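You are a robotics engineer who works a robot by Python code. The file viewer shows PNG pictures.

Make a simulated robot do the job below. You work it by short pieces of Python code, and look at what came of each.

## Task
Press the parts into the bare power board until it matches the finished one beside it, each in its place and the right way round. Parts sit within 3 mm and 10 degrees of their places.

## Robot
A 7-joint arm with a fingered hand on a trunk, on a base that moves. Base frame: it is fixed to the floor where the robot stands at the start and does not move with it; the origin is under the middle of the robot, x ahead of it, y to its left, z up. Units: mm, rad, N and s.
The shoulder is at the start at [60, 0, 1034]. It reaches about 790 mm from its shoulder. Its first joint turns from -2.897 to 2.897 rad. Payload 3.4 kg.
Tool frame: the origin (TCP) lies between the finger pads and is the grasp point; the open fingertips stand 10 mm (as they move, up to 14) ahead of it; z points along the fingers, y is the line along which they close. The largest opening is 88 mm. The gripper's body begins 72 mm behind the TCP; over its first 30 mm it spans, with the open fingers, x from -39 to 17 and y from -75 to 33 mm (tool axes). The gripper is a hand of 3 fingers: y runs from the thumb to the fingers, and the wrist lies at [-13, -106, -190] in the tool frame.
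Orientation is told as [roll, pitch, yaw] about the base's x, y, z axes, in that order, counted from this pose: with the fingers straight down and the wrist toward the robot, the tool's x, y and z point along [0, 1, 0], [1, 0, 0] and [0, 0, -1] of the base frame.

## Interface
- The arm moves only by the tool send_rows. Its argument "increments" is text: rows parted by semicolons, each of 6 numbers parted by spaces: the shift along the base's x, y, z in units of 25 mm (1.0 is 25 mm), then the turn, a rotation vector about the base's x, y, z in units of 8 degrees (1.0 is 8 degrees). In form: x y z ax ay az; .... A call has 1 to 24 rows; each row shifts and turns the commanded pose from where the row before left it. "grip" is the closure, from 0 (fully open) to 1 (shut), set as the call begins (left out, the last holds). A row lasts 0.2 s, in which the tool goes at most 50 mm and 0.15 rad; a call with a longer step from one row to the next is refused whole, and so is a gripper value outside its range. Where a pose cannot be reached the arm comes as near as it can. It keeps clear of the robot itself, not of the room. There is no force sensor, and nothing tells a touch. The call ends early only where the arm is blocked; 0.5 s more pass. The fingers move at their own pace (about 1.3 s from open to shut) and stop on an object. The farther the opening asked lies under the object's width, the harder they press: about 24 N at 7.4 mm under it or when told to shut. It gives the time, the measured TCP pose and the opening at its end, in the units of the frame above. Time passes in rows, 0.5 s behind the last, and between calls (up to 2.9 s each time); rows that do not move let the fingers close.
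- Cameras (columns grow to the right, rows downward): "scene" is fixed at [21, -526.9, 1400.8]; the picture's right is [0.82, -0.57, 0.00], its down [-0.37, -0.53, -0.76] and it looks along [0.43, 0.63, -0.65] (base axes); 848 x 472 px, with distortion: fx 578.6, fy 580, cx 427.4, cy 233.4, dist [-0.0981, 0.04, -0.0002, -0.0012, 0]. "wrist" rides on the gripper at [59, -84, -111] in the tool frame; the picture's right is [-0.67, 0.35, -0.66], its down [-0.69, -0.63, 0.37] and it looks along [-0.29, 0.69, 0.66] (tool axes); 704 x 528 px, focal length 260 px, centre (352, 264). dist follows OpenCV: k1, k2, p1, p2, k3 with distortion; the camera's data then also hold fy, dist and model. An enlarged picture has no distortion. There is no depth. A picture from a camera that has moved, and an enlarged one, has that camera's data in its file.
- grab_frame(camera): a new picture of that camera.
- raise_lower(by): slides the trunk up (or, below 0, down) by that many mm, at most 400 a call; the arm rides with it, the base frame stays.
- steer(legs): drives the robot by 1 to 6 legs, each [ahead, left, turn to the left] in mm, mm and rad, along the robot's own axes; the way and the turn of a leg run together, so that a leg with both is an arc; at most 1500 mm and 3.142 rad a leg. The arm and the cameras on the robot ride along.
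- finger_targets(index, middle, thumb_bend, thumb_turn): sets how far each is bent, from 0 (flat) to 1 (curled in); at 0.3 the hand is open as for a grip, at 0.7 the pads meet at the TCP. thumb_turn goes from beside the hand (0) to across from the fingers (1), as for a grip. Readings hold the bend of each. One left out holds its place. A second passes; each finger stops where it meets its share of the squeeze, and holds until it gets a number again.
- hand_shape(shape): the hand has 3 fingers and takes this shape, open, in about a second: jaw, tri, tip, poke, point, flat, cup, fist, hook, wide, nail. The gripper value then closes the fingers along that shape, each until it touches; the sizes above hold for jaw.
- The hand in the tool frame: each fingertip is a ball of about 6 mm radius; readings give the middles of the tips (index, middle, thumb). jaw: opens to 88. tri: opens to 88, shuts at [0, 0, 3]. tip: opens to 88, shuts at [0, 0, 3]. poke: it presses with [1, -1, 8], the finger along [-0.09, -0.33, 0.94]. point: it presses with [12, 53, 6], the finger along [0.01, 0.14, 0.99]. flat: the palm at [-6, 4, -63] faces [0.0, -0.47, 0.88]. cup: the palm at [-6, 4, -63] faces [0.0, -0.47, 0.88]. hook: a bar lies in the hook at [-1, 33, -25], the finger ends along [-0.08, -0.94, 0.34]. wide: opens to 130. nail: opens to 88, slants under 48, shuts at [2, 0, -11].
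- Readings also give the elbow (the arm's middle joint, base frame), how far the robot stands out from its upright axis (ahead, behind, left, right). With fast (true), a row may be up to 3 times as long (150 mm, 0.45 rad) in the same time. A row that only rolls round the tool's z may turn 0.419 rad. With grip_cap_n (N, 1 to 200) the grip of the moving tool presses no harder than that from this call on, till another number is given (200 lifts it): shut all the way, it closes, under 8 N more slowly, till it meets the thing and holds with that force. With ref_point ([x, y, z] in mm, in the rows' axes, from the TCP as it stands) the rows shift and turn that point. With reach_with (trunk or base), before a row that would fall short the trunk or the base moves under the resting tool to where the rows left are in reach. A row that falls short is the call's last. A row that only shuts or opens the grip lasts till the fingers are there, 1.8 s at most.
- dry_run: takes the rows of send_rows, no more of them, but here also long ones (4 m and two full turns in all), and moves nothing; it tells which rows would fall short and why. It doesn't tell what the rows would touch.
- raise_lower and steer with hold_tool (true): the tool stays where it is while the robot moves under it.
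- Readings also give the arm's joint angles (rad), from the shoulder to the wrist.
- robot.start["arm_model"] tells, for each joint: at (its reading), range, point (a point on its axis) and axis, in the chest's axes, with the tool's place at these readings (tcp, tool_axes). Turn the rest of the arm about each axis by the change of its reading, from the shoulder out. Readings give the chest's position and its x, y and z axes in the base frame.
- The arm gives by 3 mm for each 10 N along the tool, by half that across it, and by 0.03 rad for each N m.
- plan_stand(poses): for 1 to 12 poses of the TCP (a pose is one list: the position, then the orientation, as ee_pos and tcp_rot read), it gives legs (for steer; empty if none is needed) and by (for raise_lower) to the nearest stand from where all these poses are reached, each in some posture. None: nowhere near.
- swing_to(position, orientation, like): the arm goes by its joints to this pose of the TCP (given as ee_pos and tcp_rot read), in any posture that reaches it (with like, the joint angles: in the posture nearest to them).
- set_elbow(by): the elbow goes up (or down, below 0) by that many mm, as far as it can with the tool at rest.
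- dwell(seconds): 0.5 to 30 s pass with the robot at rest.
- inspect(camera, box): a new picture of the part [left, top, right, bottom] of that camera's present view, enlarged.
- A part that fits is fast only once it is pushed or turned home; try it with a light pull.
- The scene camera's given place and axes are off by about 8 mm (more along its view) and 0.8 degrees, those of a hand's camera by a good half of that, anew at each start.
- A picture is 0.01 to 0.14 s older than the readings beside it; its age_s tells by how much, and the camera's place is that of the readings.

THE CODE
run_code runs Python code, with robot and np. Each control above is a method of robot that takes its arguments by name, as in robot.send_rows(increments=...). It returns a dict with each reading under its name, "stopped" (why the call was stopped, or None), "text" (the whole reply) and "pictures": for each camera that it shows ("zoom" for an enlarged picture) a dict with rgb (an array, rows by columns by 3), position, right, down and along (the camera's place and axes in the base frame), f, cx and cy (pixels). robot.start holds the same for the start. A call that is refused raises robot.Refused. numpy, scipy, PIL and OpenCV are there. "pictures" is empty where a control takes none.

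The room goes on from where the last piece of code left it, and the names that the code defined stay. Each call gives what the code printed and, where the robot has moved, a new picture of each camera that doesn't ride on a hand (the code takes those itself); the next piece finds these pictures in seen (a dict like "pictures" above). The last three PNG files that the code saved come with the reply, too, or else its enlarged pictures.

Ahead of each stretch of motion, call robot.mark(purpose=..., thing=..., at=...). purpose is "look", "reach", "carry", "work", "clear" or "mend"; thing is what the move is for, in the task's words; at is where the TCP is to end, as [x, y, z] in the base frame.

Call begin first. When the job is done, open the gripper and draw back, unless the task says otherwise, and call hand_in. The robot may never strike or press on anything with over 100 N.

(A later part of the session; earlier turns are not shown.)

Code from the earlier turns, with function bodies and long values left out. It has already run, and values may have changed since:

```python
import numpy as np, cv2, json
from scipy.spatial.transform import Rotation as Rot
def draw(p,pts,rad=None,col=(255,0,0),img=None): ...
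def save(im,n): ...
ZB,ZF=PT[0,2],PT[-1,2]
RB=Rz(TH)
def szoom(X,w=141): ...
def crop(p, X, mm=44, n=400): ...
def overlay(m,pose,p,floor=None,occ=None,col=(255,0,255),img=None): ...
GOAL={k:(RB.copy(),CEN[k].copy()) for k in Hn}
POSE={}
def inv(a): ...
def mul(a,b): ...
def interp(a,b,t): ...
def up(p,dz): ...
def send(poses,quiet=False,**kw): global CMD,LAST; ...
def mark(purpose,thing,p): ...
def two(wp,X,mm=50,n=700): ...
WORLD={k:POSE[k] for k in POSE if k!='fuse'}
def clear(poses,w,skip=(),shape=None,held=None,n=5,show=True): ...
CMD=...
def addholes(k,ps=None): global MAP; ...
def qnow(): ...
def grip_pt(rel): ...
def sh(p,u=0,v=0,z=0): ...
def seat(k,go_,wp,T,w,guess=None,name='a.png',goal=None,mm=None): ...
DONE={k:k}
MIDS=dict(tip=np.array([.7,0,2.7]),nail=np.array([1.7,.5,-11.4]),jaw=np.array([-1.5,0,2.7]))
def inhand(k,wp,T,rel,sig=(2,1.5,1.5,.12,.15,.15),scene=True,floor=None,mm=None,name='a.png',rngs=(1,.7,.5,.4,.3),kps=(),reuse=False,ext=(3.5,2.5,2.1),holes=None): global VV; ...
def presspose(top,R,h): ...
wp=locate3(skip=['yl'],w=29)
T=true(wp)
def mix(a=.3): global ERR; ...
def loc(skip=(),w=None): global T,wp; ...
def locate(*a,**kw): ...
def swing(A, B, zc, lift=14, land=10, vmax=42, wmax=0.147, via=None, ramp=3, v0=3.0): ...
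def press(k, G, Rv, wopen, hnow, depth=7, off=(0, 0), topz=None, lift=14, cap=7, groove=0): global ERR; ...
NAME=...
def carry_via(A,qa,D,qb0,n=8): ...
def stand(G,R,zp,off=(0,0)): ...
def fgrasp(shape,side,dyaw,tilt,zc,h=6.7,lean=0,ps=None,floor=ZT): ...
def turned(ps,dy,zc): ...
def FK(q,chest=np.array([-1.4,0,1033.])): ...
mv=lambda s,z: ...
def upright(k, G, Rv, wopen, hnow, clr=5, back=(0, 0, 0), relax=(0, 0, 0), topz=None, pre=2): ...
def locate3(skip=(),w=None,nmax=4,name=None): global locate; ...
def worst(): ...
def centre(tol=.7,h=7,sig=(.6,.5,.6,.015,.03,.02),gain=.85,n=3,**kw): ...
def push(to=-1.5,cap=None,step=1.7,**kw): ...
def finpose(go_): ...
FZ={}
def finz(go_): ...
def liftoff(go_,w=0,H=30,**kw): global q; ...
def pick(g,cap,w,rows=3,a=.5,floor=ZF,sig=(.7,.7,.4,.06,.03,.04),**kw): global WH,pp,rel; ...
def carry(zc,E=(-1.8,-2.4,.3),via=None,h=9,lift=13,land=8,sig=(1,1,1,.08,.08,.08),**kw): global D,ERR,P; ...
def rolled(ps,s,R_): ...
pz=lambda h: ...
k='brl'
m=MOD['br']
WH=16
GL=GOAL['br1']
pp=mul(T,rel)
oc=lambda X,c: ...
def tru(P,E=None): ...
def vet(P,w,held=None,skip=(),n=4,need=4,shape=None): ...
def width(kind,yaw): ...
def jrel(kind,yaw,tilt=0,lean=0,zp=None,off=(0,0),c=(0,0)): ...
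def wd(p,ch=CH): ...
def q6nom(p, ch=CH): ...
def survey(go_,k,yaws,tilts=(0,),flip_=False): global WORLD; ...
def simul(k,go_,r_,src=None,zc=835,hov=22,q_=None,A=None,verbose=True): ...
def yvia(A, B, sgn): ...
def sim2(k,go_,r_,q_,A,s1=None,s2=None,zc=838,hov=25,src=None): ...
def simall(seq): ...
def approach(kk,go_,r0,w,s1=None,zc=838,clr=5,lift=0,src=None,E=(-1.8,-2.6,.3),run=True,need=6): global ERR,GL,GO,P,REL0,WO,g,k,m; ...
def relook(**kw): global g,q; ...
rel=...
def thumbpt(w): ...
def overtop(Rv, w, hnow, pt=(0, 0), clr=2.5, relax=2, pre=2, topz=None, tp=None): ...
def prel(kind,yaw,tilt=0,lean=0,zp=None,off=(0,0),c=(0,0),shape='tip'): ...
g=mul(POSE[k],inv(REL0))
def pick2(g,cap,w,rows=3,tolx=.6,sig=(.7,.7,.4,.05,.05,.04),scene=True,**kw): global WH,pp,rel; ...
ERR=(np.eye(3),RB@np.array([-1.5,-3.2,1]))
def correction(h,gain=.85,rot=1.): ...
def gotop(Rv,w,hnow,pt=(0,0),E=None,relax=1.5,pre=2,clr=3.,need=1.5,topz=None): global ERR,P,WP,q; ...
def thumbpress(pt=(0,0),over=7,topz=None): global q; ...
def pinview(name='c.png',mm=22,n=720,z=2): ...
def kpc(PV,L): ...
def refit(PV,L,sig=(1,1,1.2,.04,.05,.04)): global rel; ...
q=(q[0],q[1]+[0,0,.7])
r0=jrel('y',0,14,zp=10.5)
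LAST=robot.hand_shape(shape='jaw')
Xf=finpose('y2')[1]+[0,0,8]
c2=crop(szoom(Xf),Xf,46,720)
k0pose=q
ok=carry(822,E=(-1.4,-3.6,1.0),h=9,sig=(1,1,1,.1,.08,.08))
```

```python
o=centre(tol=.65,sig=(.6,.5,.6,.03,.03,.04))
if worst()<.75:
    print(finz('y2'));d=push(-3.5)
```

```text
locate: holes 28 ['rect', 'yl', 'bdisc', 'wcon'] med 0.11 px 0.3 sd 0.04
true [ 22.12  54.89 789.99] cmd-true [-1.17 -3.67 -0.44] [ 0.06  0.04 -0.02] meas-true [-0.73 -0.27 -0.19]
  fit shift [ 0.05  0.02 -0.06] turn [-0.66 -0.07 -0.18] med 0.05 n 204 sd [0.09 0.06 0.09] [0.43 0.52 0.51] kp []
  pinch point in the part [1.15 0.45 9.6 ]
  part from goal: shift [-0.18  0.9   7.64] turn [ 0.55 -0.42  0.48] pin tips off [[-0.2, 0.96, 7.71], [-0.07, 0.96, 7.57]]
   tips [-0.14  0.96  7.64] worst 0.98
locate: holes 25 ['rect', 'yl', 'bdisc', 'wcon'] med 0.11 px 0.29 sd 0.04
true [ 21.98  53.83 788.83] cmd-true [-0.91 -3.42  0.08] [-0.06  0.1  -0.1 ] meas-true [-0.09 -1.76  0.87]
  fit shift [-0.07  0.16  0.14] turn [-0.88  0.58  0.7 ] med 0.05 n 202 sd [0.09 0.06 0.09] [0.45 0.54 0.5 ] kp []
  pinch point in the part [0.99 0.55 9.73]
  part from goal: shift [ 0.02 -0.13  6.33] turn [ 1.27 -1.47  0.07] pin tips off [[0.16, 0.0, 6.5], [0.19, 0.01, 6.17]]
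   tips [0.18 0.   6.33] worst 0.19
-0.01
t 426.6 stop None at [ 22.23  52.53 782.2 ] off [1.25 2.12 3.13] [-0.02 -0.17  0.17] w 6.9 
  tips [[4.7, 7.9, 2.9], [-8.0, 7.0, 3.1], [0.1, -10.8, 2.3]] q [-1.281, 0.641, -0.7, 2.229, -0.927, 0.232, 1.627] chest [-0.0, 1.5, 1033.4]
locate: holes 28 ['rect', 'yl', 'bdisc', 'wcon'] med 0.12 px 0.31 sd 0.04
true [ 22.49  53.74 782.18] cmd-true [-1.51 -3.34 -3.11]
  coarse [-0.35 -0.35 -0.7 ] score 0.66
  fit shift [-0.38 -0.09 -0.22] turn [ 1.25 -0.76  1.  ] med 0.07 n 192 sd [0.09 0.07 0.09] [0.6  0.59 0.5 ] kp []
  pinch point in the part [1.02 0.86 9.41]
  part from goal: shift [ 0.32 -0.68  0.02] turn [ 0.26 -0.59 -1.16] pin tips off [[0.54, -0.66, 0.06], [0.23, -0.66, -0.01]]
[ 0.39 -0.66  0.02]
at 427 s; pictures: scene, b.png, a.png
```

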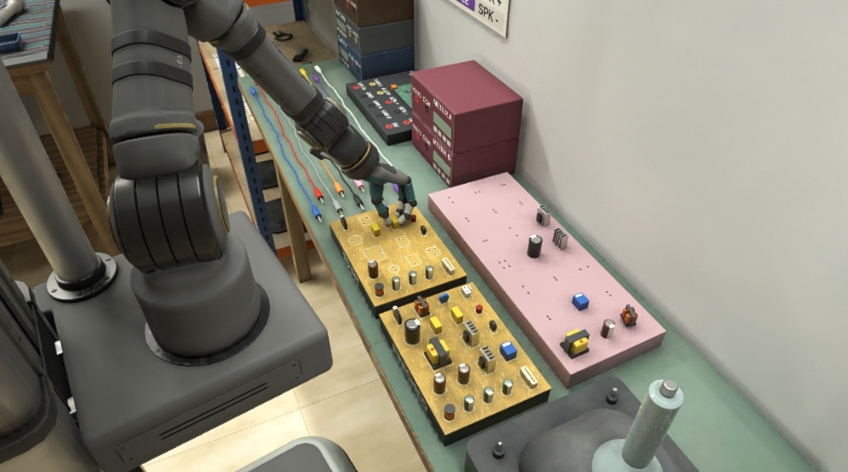

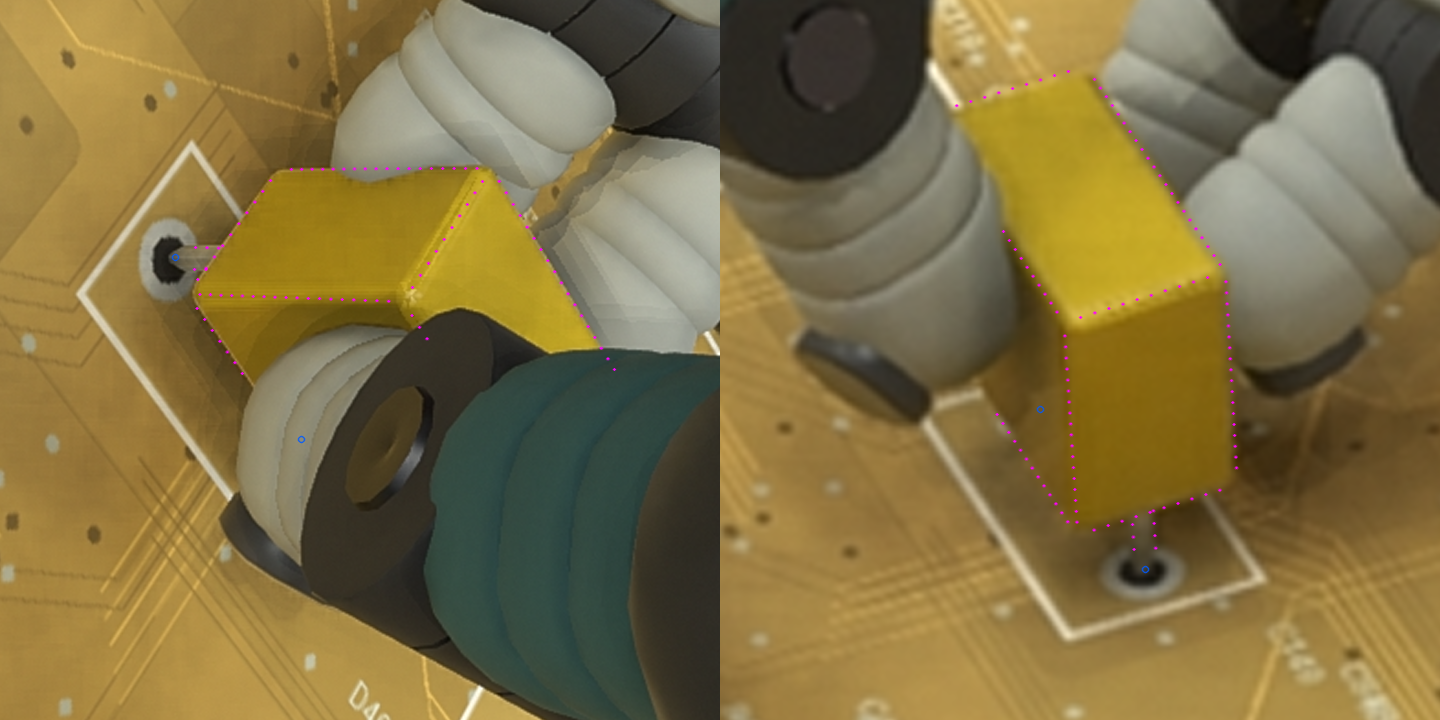

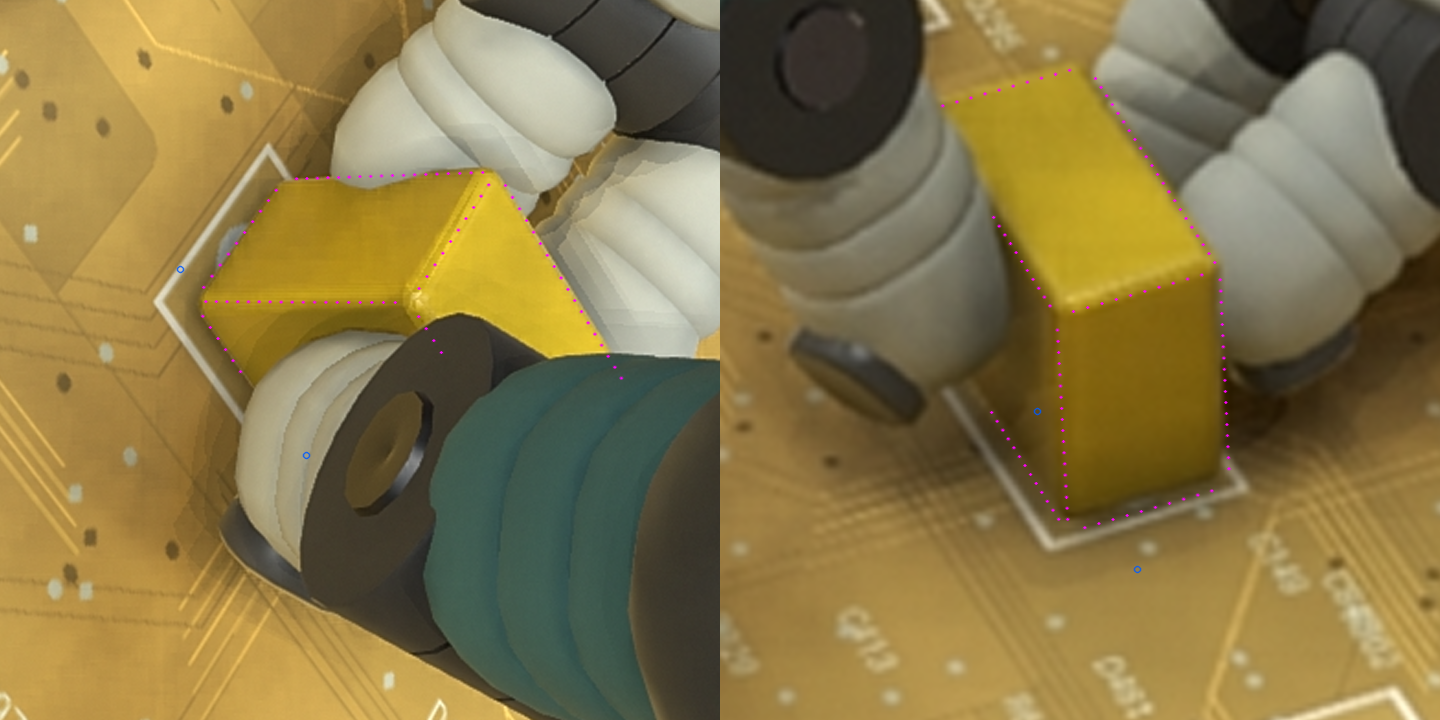

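```python
def more(dz,cap=None,w=None):
    global q
    A=CMD;n=int(np.ceil(dz/1.6));send([up(A,-z) for z in np.linspace(0,dz,n+1)[1:]],**({'grip_cap_n':cap} if cap else {}))
    loc([k]);q=seat(k,None,wp,T,w or WH,goal=GL,guess=GL,name='a.png')
q=seat(k,None,wp,T,WH,goal=GL,guess=GL,name='b.png')
more(3,16)
```

```text
coarse [-0.01 -0.36  0.35] score 0.65
  SEAT ya shift [ 0.08 -0.35  0.46] turn [ 0.01 -0.06 -0.22]
t 427.2 stop None at [ 21.4   53.31 781.5 ] off [0.42 2.91 5.43] [ 0.12 -0.51 -0.01] w 6.6 
  tips [[4.7, 7.0, 3.4], [-8.0, 7.0, 3.1], [0.1, -10.8, 2.3]] q [-1.288, 0.649, -0.705, 2.227, -0.929, 0.225, 1.637] chest [-1.1, 1.7, 1034.6]
locate: holes 28 ['rect', 'yl', 'bdisc', 'wcon'] med 0.11 px 0.32 sd 0.04
true [ 22.62  53.84 781.34] cmd-true [-1.64 -3.44 -5.27]
  coarse [-0.01 -0.36  0.  ] score 0.67
  SEAT ya shift [-0.07 -0.44  0.05] turn [0.29 0.99 0.4 ]
at 427 s; pictures: scene, b.png, a.png
```

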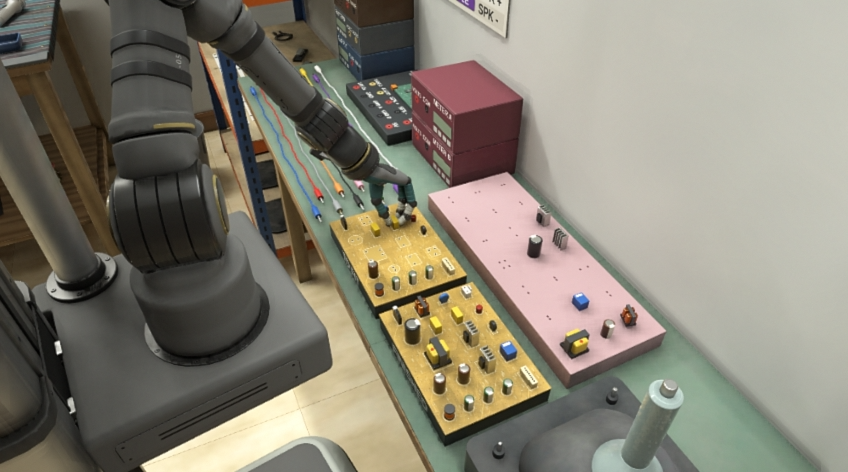

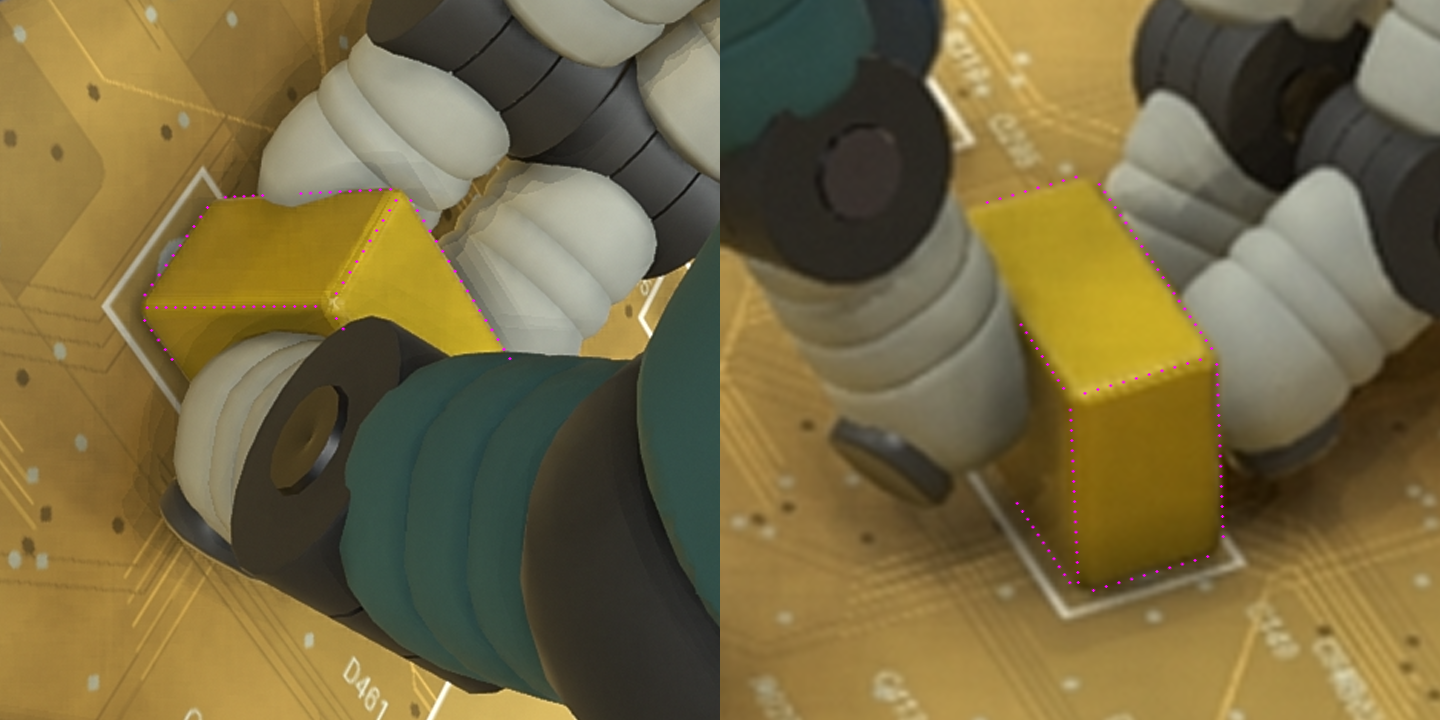

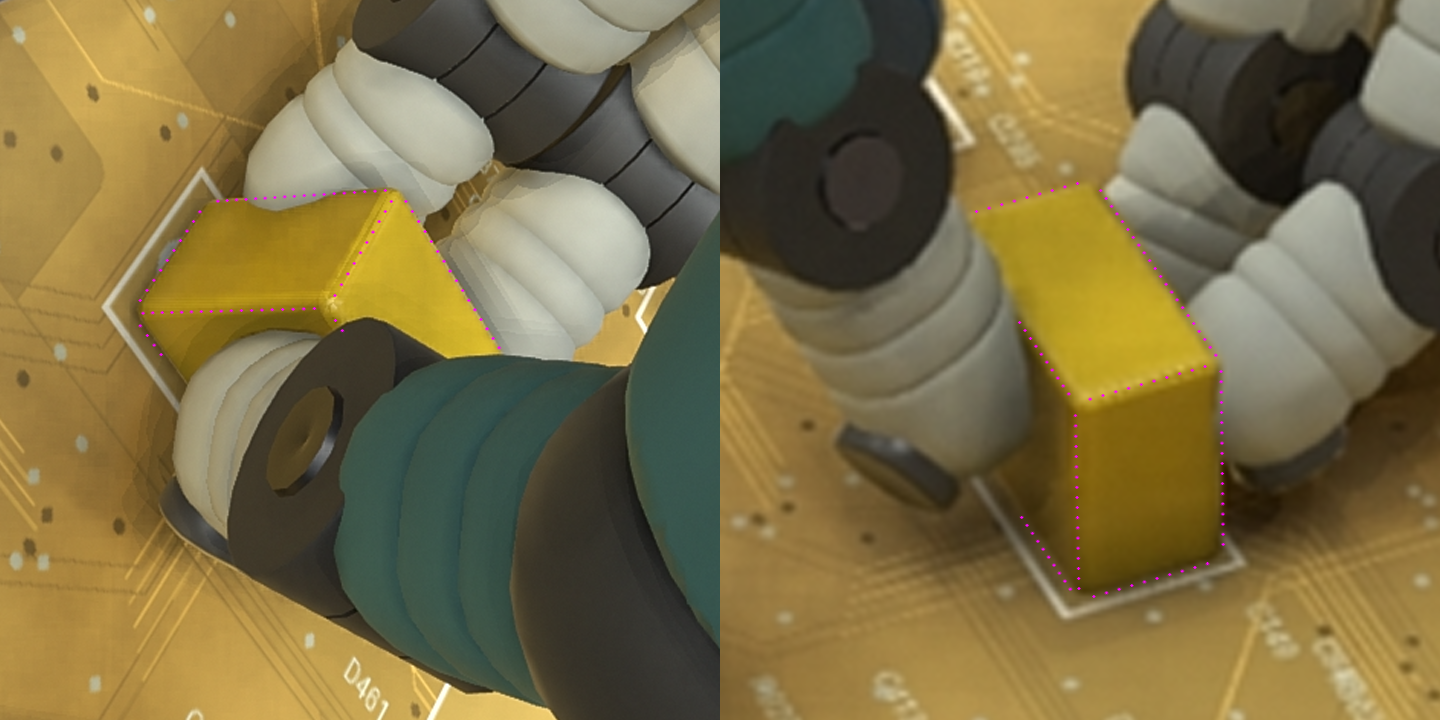

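```python
def letgo(go_,w,H=32,lat=(0,0)):
    global q,ERR
    e=(CMD[1]-T[1])@RB;un=max(.6-e[2]-.8,0);A=sh(CMD,lat[0],lat[1],un);mark('clear',NAME[k],up(A,H))
    ERR=(np.eye(3),RB@np.array([e[0],e[1],.3]));WORLD[k]=GL
    P=[A,up(A,.8)]+[up(A,z*H/30) for z in (3,8,15,22,27,30)];print(clear(tru(P),w,show=False,n=4))
    send([interp(CMD,A,.5),A],quiet=True);send(P,grip=1-w/88,quiet=True)
    loc([k],w);q=seat(k,None,wp,T,w,goal=GL,guess=GL,name='b.png');d=mul(inv(GL),q);tl=np.degrees(np.arccos(min(1,d[0][2,2])))
    ok=d[1][2]<max(finz(go_),-.3)+.35 and tl<2;WORLD[k]=q;print('  finished board reads',FZ[go_],'seated' if ok else 'NOT SEATED')
    if ok: DONE[go_]=k
    return ok
letgo('y2',19,H=28)
```

```text
[('board', (-0.1, 'f', 0)), ('ya', (1.8, 'f', 0)), ('fuse', (5.0, 'f', 0)), ('yl', (5.7, 'f', 0))]
locate: holes 41 ['rect', 'yl', 'bdisc', 'wcon'] med 0.11 px 0.28 sd 0.04
true [ 22.49  53.24 807.67] cmd-true [-1.51 -2.83  1.48]
  coarse [-0.01 -0.01 -0.7 ] score 0.68
  SEAT ya shift [ 0.05 -0.49  0.04] turn [ 0.07 -0.74 -0.78]
  finished board reads -0.01 seated
at 431 s; pictures: scene, b.png
```

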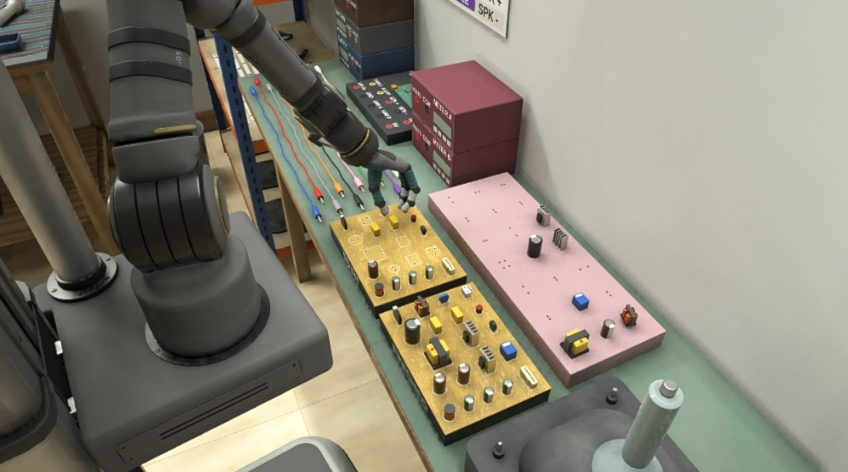

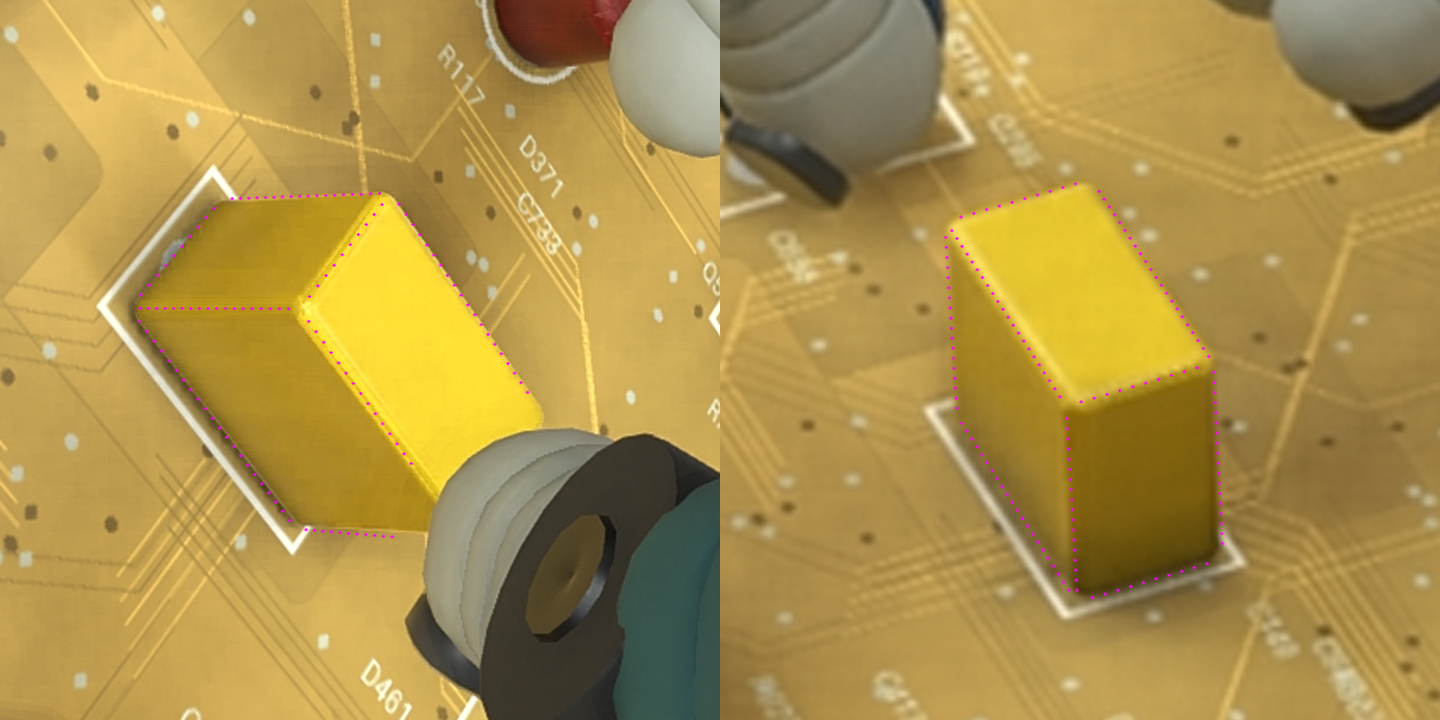

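```python
for tl_ in(0,10,16,22):
    r0=jrel('relay',0,tl_,zp=11,c=(0,.5),off=(0,-1));print(tl_);sim2('relay','relay',r0,qnow(),CMD)
    clear(mul(POSE['relay'],inv(r0)),28,n=4);clear(mul(GOAL['relay'],inv(r0)),26,n=4)
```

```text
0
relay
    rows 15 end [ 0.15  0.75 -0.37  1.8  -1.46 -0.36  1.39] travel 5.8 maxstep 0.29 min|q6| 0.02 margin 0.25
    rows 15 end [-0.99  0.54 -0.81  2.44 -0.28 -0.28  0.81] travel 5.7 maxstep 0.35 min|q6| 0.15 margin 0.12
  clear [('relay', (3.6, 'f', 0)), ('foam', (4.4, 'f', 0)), ('choke', (32.3, 'f', 0)), ('bench', (39.3, 'f', 0))]
  clear [('board', (4.4, 'f', 0)), ('bcon', (21.3, 'f', 0)), ('foam', (28.4, 'f', 0)), ('ntc', (31.1, 'f', 0))]
10
relay
    rows 15 end [ 0.05  0.73 -0.38  1.84 -1.16 -0.19  1.06] travel 7.5 maxstep 0.42 min|q6| 0.01 margin 0.26
    rows 15 end [-1.28  0.72 -1.    2.39 -0.47 -0.15  1.12] travel 5.3 maxstep 0.36 min|q6| 0.06 margin 0.17
  clear [('relay', (3.6, 'f', 0)), ('foam', (4.1, 'f', 0)), ('choke', (36.0, 'f', 0)), ('bench', (39.0, 'f', 0))]
  clear [('board', (4.1, 'f', 0)), ('bcon', (21.5, 'f', 0)), ('foam', (27.7, 'f', 0)), ('ntc', (31.1, 'f', 0))]
16
relay
    rows 15 end [-0.21  0.81 -0.63  1.86 -1.04 -0.22  1.06] travel 5.4 maxstep 0.24 min|q6| 0.00 margin 0.27
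    rows 15 end [-1.35  0.78 -1.02  2.35 -0.6  -0.05  1.28] travel 4.1 maxstep 0.28 min|q6| 0.01 margin 0.21
  clear [('foam', (3.6, 'f', 0)), ('relay', (3.6, 'f', 0)), ('choke', (36.5, 'f', 0)), ('bench', (38.5, 'f', 0))]
  clear [('board', (3.6, 'f', 0)), ('bcon', (21.7, 'f', 0)), ('foam', (27.3, 'f', 0)), ('ntc', (30.9, 'f', 0))]
22
relay
    rows 15 end [-0.41  0.93 -0.81  1.87 -0.98 -0.23  1.11] travel 4.3 maxstep 0.16 min|q6| 0.00 margin 0.28
    rows 15 end [-1.37  0.81 -0.99  2.3  -0.73  0.07  1.4 ] travel 3.5 maxstep 0.22 min|q6| 0.01 margin 0.25
  clear [('foam', (3.0, 'f', 0)), ('relay', (3.6, 'f', 0)), ('choke', (36.8, 'f', 0)), ('bench', (37.8, 'f', 0))]
  clear [('board', (3.0, 'f', 0)), ('bcon', (22.0, 'f', 0)), ('foam', (26.7, 'f', 0)), ('ntc', (30.4, 'f', 0))]
at 431 s; pictures: none, as the robot has not moved
```

```python
r0=jrel('relay',0,20,zp=11,c=(0,.5),off=(-.3,-1))
approach('relay','relay',r0,28,zc=836,E=(-1.4,-3.2,1))
Xf=finpose('relay')[1]+[0,0,8];c2=crop(szoom(Xf),Xf,46,720);save(overlay(m,finpose('relay'),c2,ZB,None),'c.png')
```

```text
clear [('relay', (9.8, 'f', 13)), ('foam', (21.2, 'f', 13)), ('ya', (27.7, 'f', 0)), ('fuse', (30.8, 'f', 0))]
   end [-0.33  0.81 -0.75  1.88 -1.13 -0.19  1.17] margins [1.62 1.25 1.7  0.27 1.58 1.66 1.51] err 0.0 maxstep 0.17
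  rows 14 max step 37.6 0.014 ok
t 434.1 stop None at [ 194.04 -236.39  806.5 ] off [-0.81  3.52 -0.93] [0.18 0.   0.2 ] w 28.7 
  tips [[5.5, 20.4, 3.3], [-9.9, 20.1, 3.2], [0.1, -20.8, 2.1]] q [-0.307, 0.784, -0.703, 1.887, -1.101, -0.166, 1.114] chest [-0.7, 0.3, 1034.5]
locate: holes 10 ['big', 'hsb', 'trafo', 'choke'] med 0.11 px 0.23 sd 0.05
true [ 194.25 -236.46  807.34] cmd-true [ 0.6  -3.45  0.09]
  fit shift [-0.19  0.06  0.09] turn [0.37 0.42 0.63] med 0.07 n 285 sd [0.06 0.05 0.07] [0.38 0.42 0.45] kp []
  moved [-0.27  0.08  0.09] [0.3  0.47 0.63] at [ 194.98 -239.75  775.5 ]
  clear [('foam', (3.0, 'f', 1)), ('relay', (3.8, 'f', 1)), ('choke', (37.1, 'f', 1)), ('bench', (37.9, 'f', 1))]
at 434 s; pictures: scene, a.png, c.png
```

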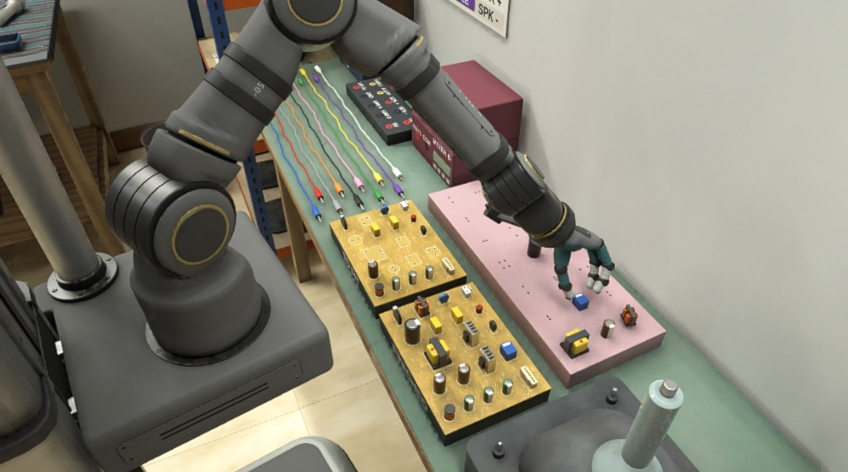

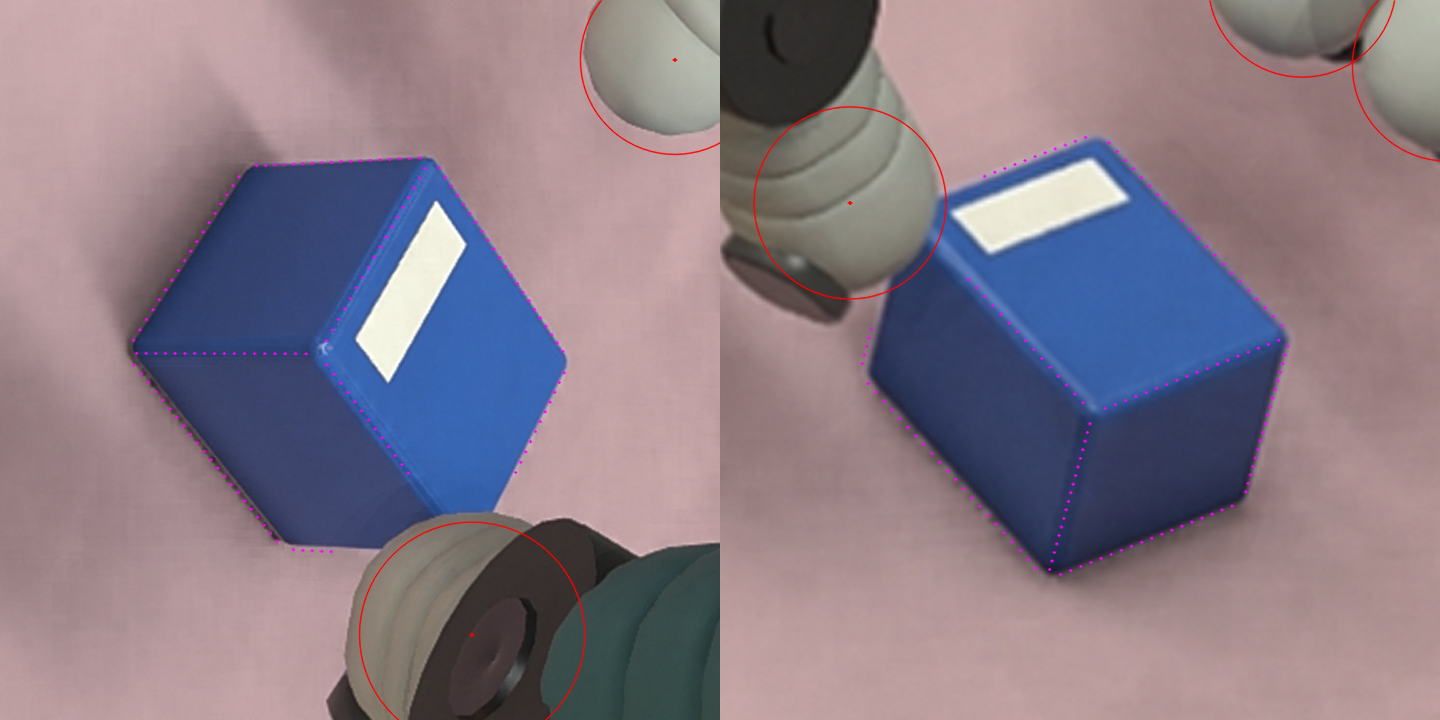

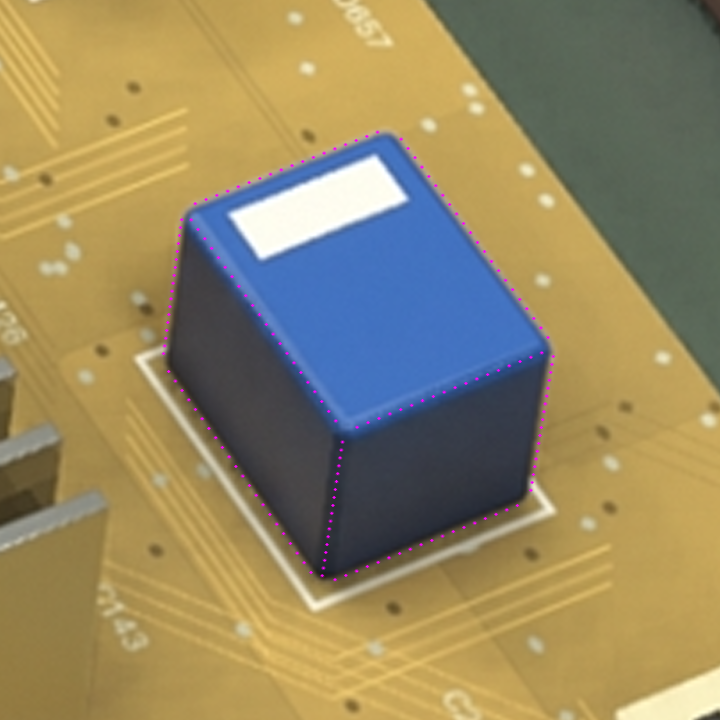

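```python
POSE[k]=q;WORLD[k]=q;k0pose=q
g=up(g,-.3)
ok=pick2(g,14,16);print(ok)
```

```text
locate: holes 8 ['big', 'hsb', 'trafo'] med 0.11 px 0.15 sd 0.05
true [ 195.93 -237.03  790.44] cmd-true [-0.03 -2.24 -0.61]
  off before [-1.09 -0.15 -2.05]
t 436.2 stop None at [ 197.76 -236.22  788.1 ] off [1.87 2.01 0.94] [ 0.19 -0.05  0.14] w 13.4 
  tips [[6.4, 11.7, 3.2], [-8.7, 10.3, 3.5], [-0.3, -16.0, 2.7]] q [-0.318, 0.864, -0.719, 1.859, -1.031, -0.208, 1.089] chest [-0.5, 0.3, 1034.6]
locate: holes 9 ['big', 'hsb', 'trafo', 'bra'] med 0.1 px 0.21 sd 0.04
true [ 196.83 -234.88  787.89] cmd-true [-0.94 -3.36 -0.73]
  off [ 1.78  0.8  -0.39]
  coarse [-0.   -0.35  0.  ] score 0.65
  fit shift [-0.35 -0.26 -0.08] turn [ 0.22 -0.12  3.83] med 0.07 n 223 sd [0.07 0.07 0.08] [0.59 0.46 0.51] kp []
  pinch point in the part [ 2.03  2.9  10.16]
   [ 194.76 -239.96  775.67] [-0.13 -1.1  -3.67]
True
at 436 s; pictures: scene, b.png
```

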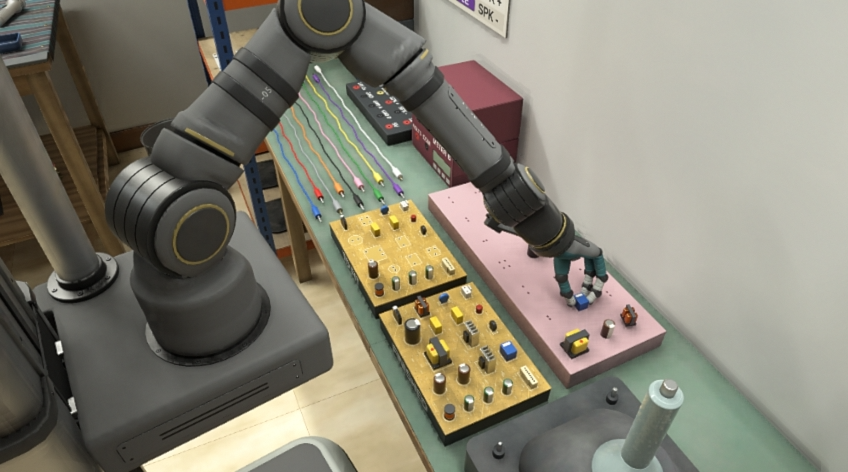

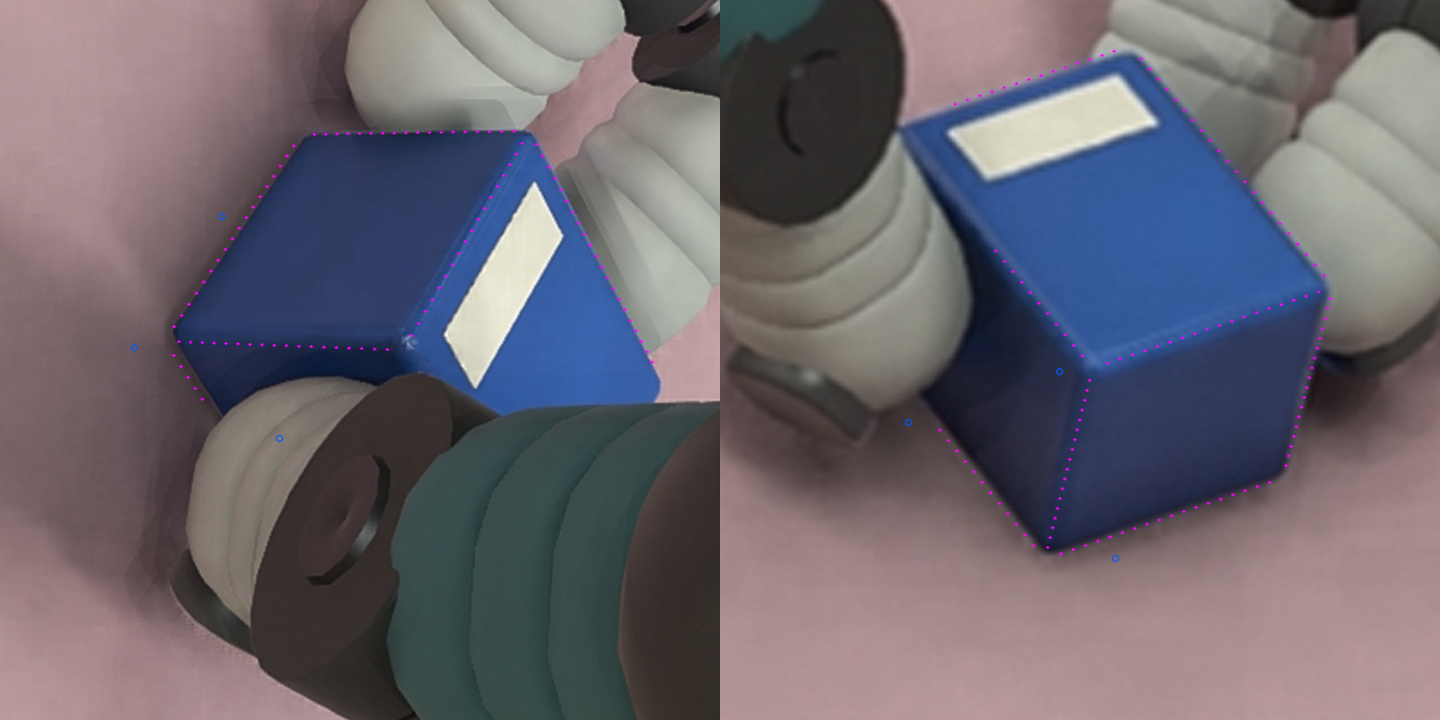

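```python
tp=np.array(LAST['fingertips']);print((tp-rel[1])@rel[0]);print((np.array([[5,11,3],[-9,11,3],[0,-15,2.7]])-rel[1])@rel[0])
X=pp[1]+[0,0,10];V=two(wp,X,50,720);save(np.hstack([draw(c,T[1]+tp@T[0].T,5.7) for c in V]),'a.png')
```

```text
[[ 13.18  10.88   6.76]
 [ 12.79  -3.48  11.62]
 [-14.01   3.03  10.09]]
[[ 12.58   9.59   7.44]
 [ 13.5   -3.55  12.18]
 [-13.03   3.37   9.97]]
at 436 s; pictures: a.png
```

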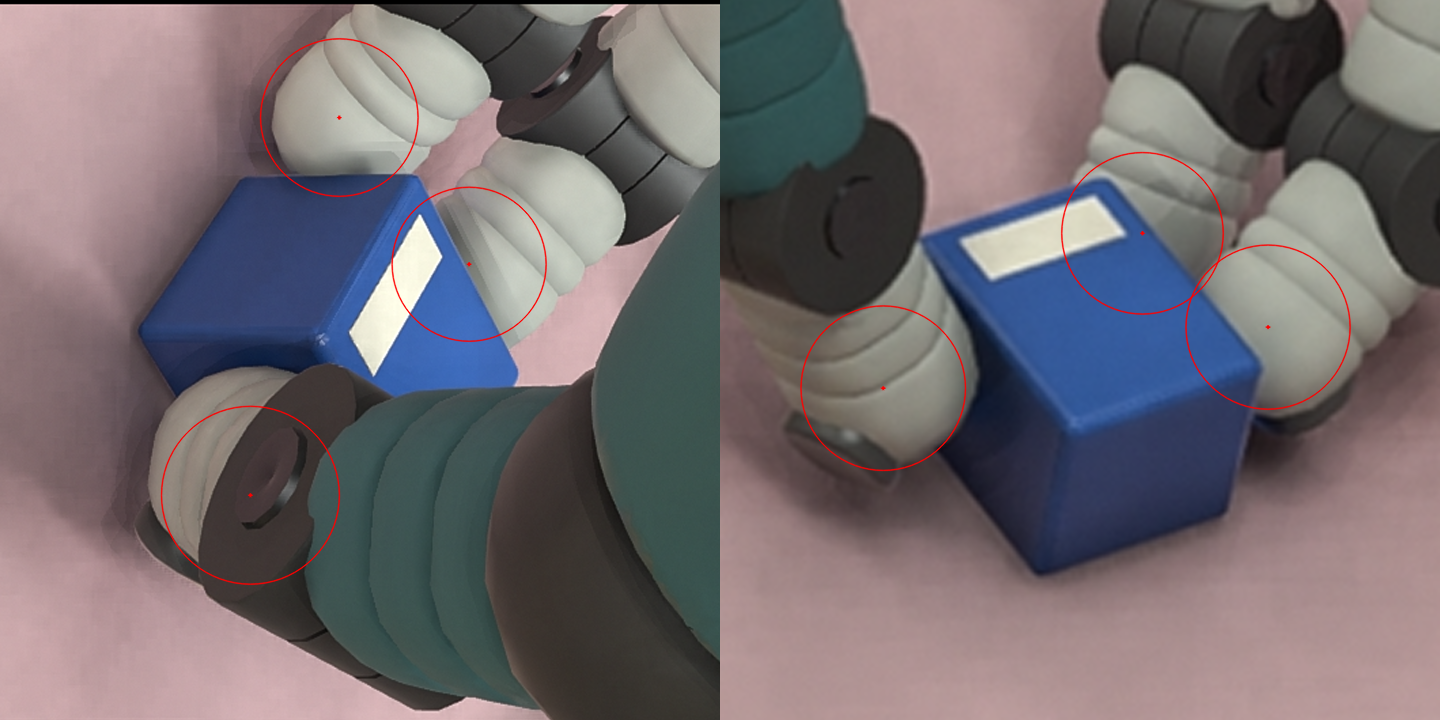

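```python
mark('mend',NAME[k],g)
A=CMD;B=sh(A,-.4,-2.5,.8)
send([A,interp(A,B,.5),B],grip=1-22/88,quiet=True);send([B]*2,grip=1,grip_cap_n=14)
loc();print((T[1]-g[1])@g[0])
rel=inhand(k,wp,T,mul(inv(T),POSE[k]),sig=(.7,.7,.4,.05,.05,.05),ext=(1.05,1.05,.35),floor=ZF,name='b.png');grip_pt(rel);pp=mul(T,rel);print(np.degrees(Rot.from_matrix(POSE[k][0].T@pp[0]).as_rotvec()))
print((np.array(LAST['fingertips'])-rel[1])@rel[0])
```

```text
t 439.3 stop None at [ 196.28 -237.77  788.  ] off [0.78 2.97 0.04] [ 0.19 -0.05  0.14] w 11.6 
  tips [[5.6, 10.8, 3.1], [-9.0, 12.0, 3.0], [0.4, -12.3, 1.8]] q [-0.316, 0.867, -0.724, 1.861, -1.026, -0.216, 1.084] chest [-0.7, 0.3, 1034.5]
locate: holes 9 ['big', 'hsb', 'trafo'] med 0.1 px 0.21 sd 0.05
true [ 195.89 -237.65  787.25] cmd-true [-0.4  -3.09  0.71]
[-0.61 -0.17  1.16]
  coarse [-0.35  1.05  0.  ] score 0.68
  fit shift [-0.34  0.9  -0.35] turn [ 2.84 -0.49  0.11] med 0.07 n 240 sd [0.07 0.08 0.08] [0.56 0.47 0.5 ] kp []
  pinch point in the part [-0.05  0.01  9.23]
[-0.49  2.63 -1.07]
[[ 10.75   6.75   6.96]
 [ 11.96  -6.96  11.96]
 [-12.38   1.9    8.9 ]]
at 439 s; pictures: scene, b.png
```

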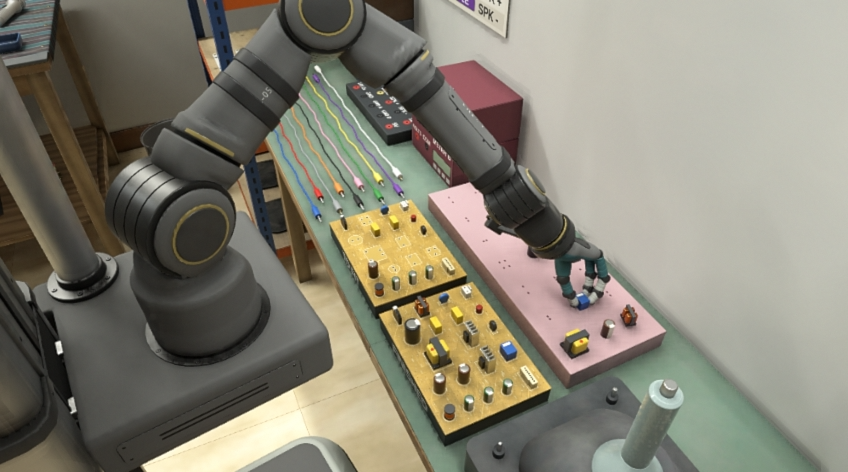

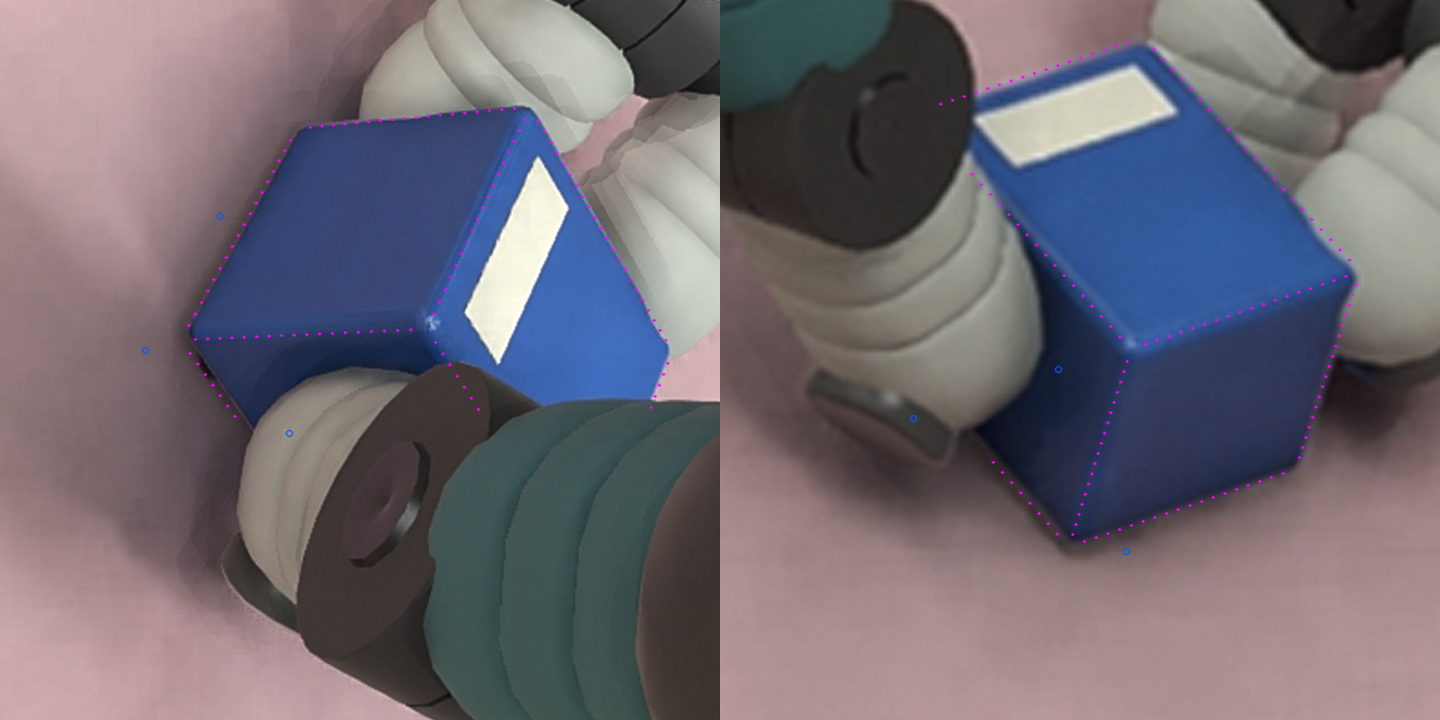

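```python
ok=carry(828,E=(-1.4,-3.4,.6),h=9,sig=(1,1,1,.08,.08,.08));print(ok)
if ok: addholes(k,k0pose)
```

```text
clear [('foam', (-4.0, 'p', 0)), ('board', (2.4, 'p', 14)), ('bcon', (17.9, 'p', 10)), ('ntc', (30.4, 'f', 14))]
   end [-1.45  0.88 -1.06  2.36 -0.48 -0.06  1.24] margins [1.4  1.18 1.43 0.19 1.74 1.79 1.76] err 0.0 maxstep 0.23
  rows 15 max step 41.5 0.009 ok
t 443.0 stop None at [ 53.87 -35.57 792.8 ] off [1.23 1.44 1.41] [-0.2   0.09  0.16] w 11.0 
  tips [[5.6, 10.8, 3.1], [-10.1, 11.4, 3.1], [1.1, -11.5, 2.3]] q [-1.44, 0.873, -1.052, 2.351, -0.483, -0.045, 1.22] chest [-1.1, 0.8, 1034.5]
locate: holes 28 ['yl', 'ya', 'wcon', 'fuse'] med 0.1 px 0.3 sd 0.03
true [ 55.31 -34.19 792.11] cmd-true [-2.67 -2.82 -0.72] [ 0.08 -0.21 -0.14] meas-true [-1.44 -1.38  0.69]
  coarse [ 0.35 -0.35  0.35] score 0.69
  fit shift [ 0.27 -0.48  0.32] turn [-1.29 -0.    2.84] med 0.06 n 264 sd [0.07 0.05 0.06] [0.39 0.44 0.48] kp []
  pinch point in the part [ 0.43 -0.11  9.62]
  part from goal: shift [ 1.12 -0.44  9.91] turn [ 0.06 -1.95 -2.1 ] pin tips off [[1.55, -0.63, 10.1], [1.57, -0.26, 9.76], [1.08, -0.44, 9.91]]
[ 1.4  -0.44  9.92]
True
holes added relay [[200.24, -233.27], [190.23, -233.28], [195.24, -246.27]]
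at 443 s; pictures: scene, a.png
```

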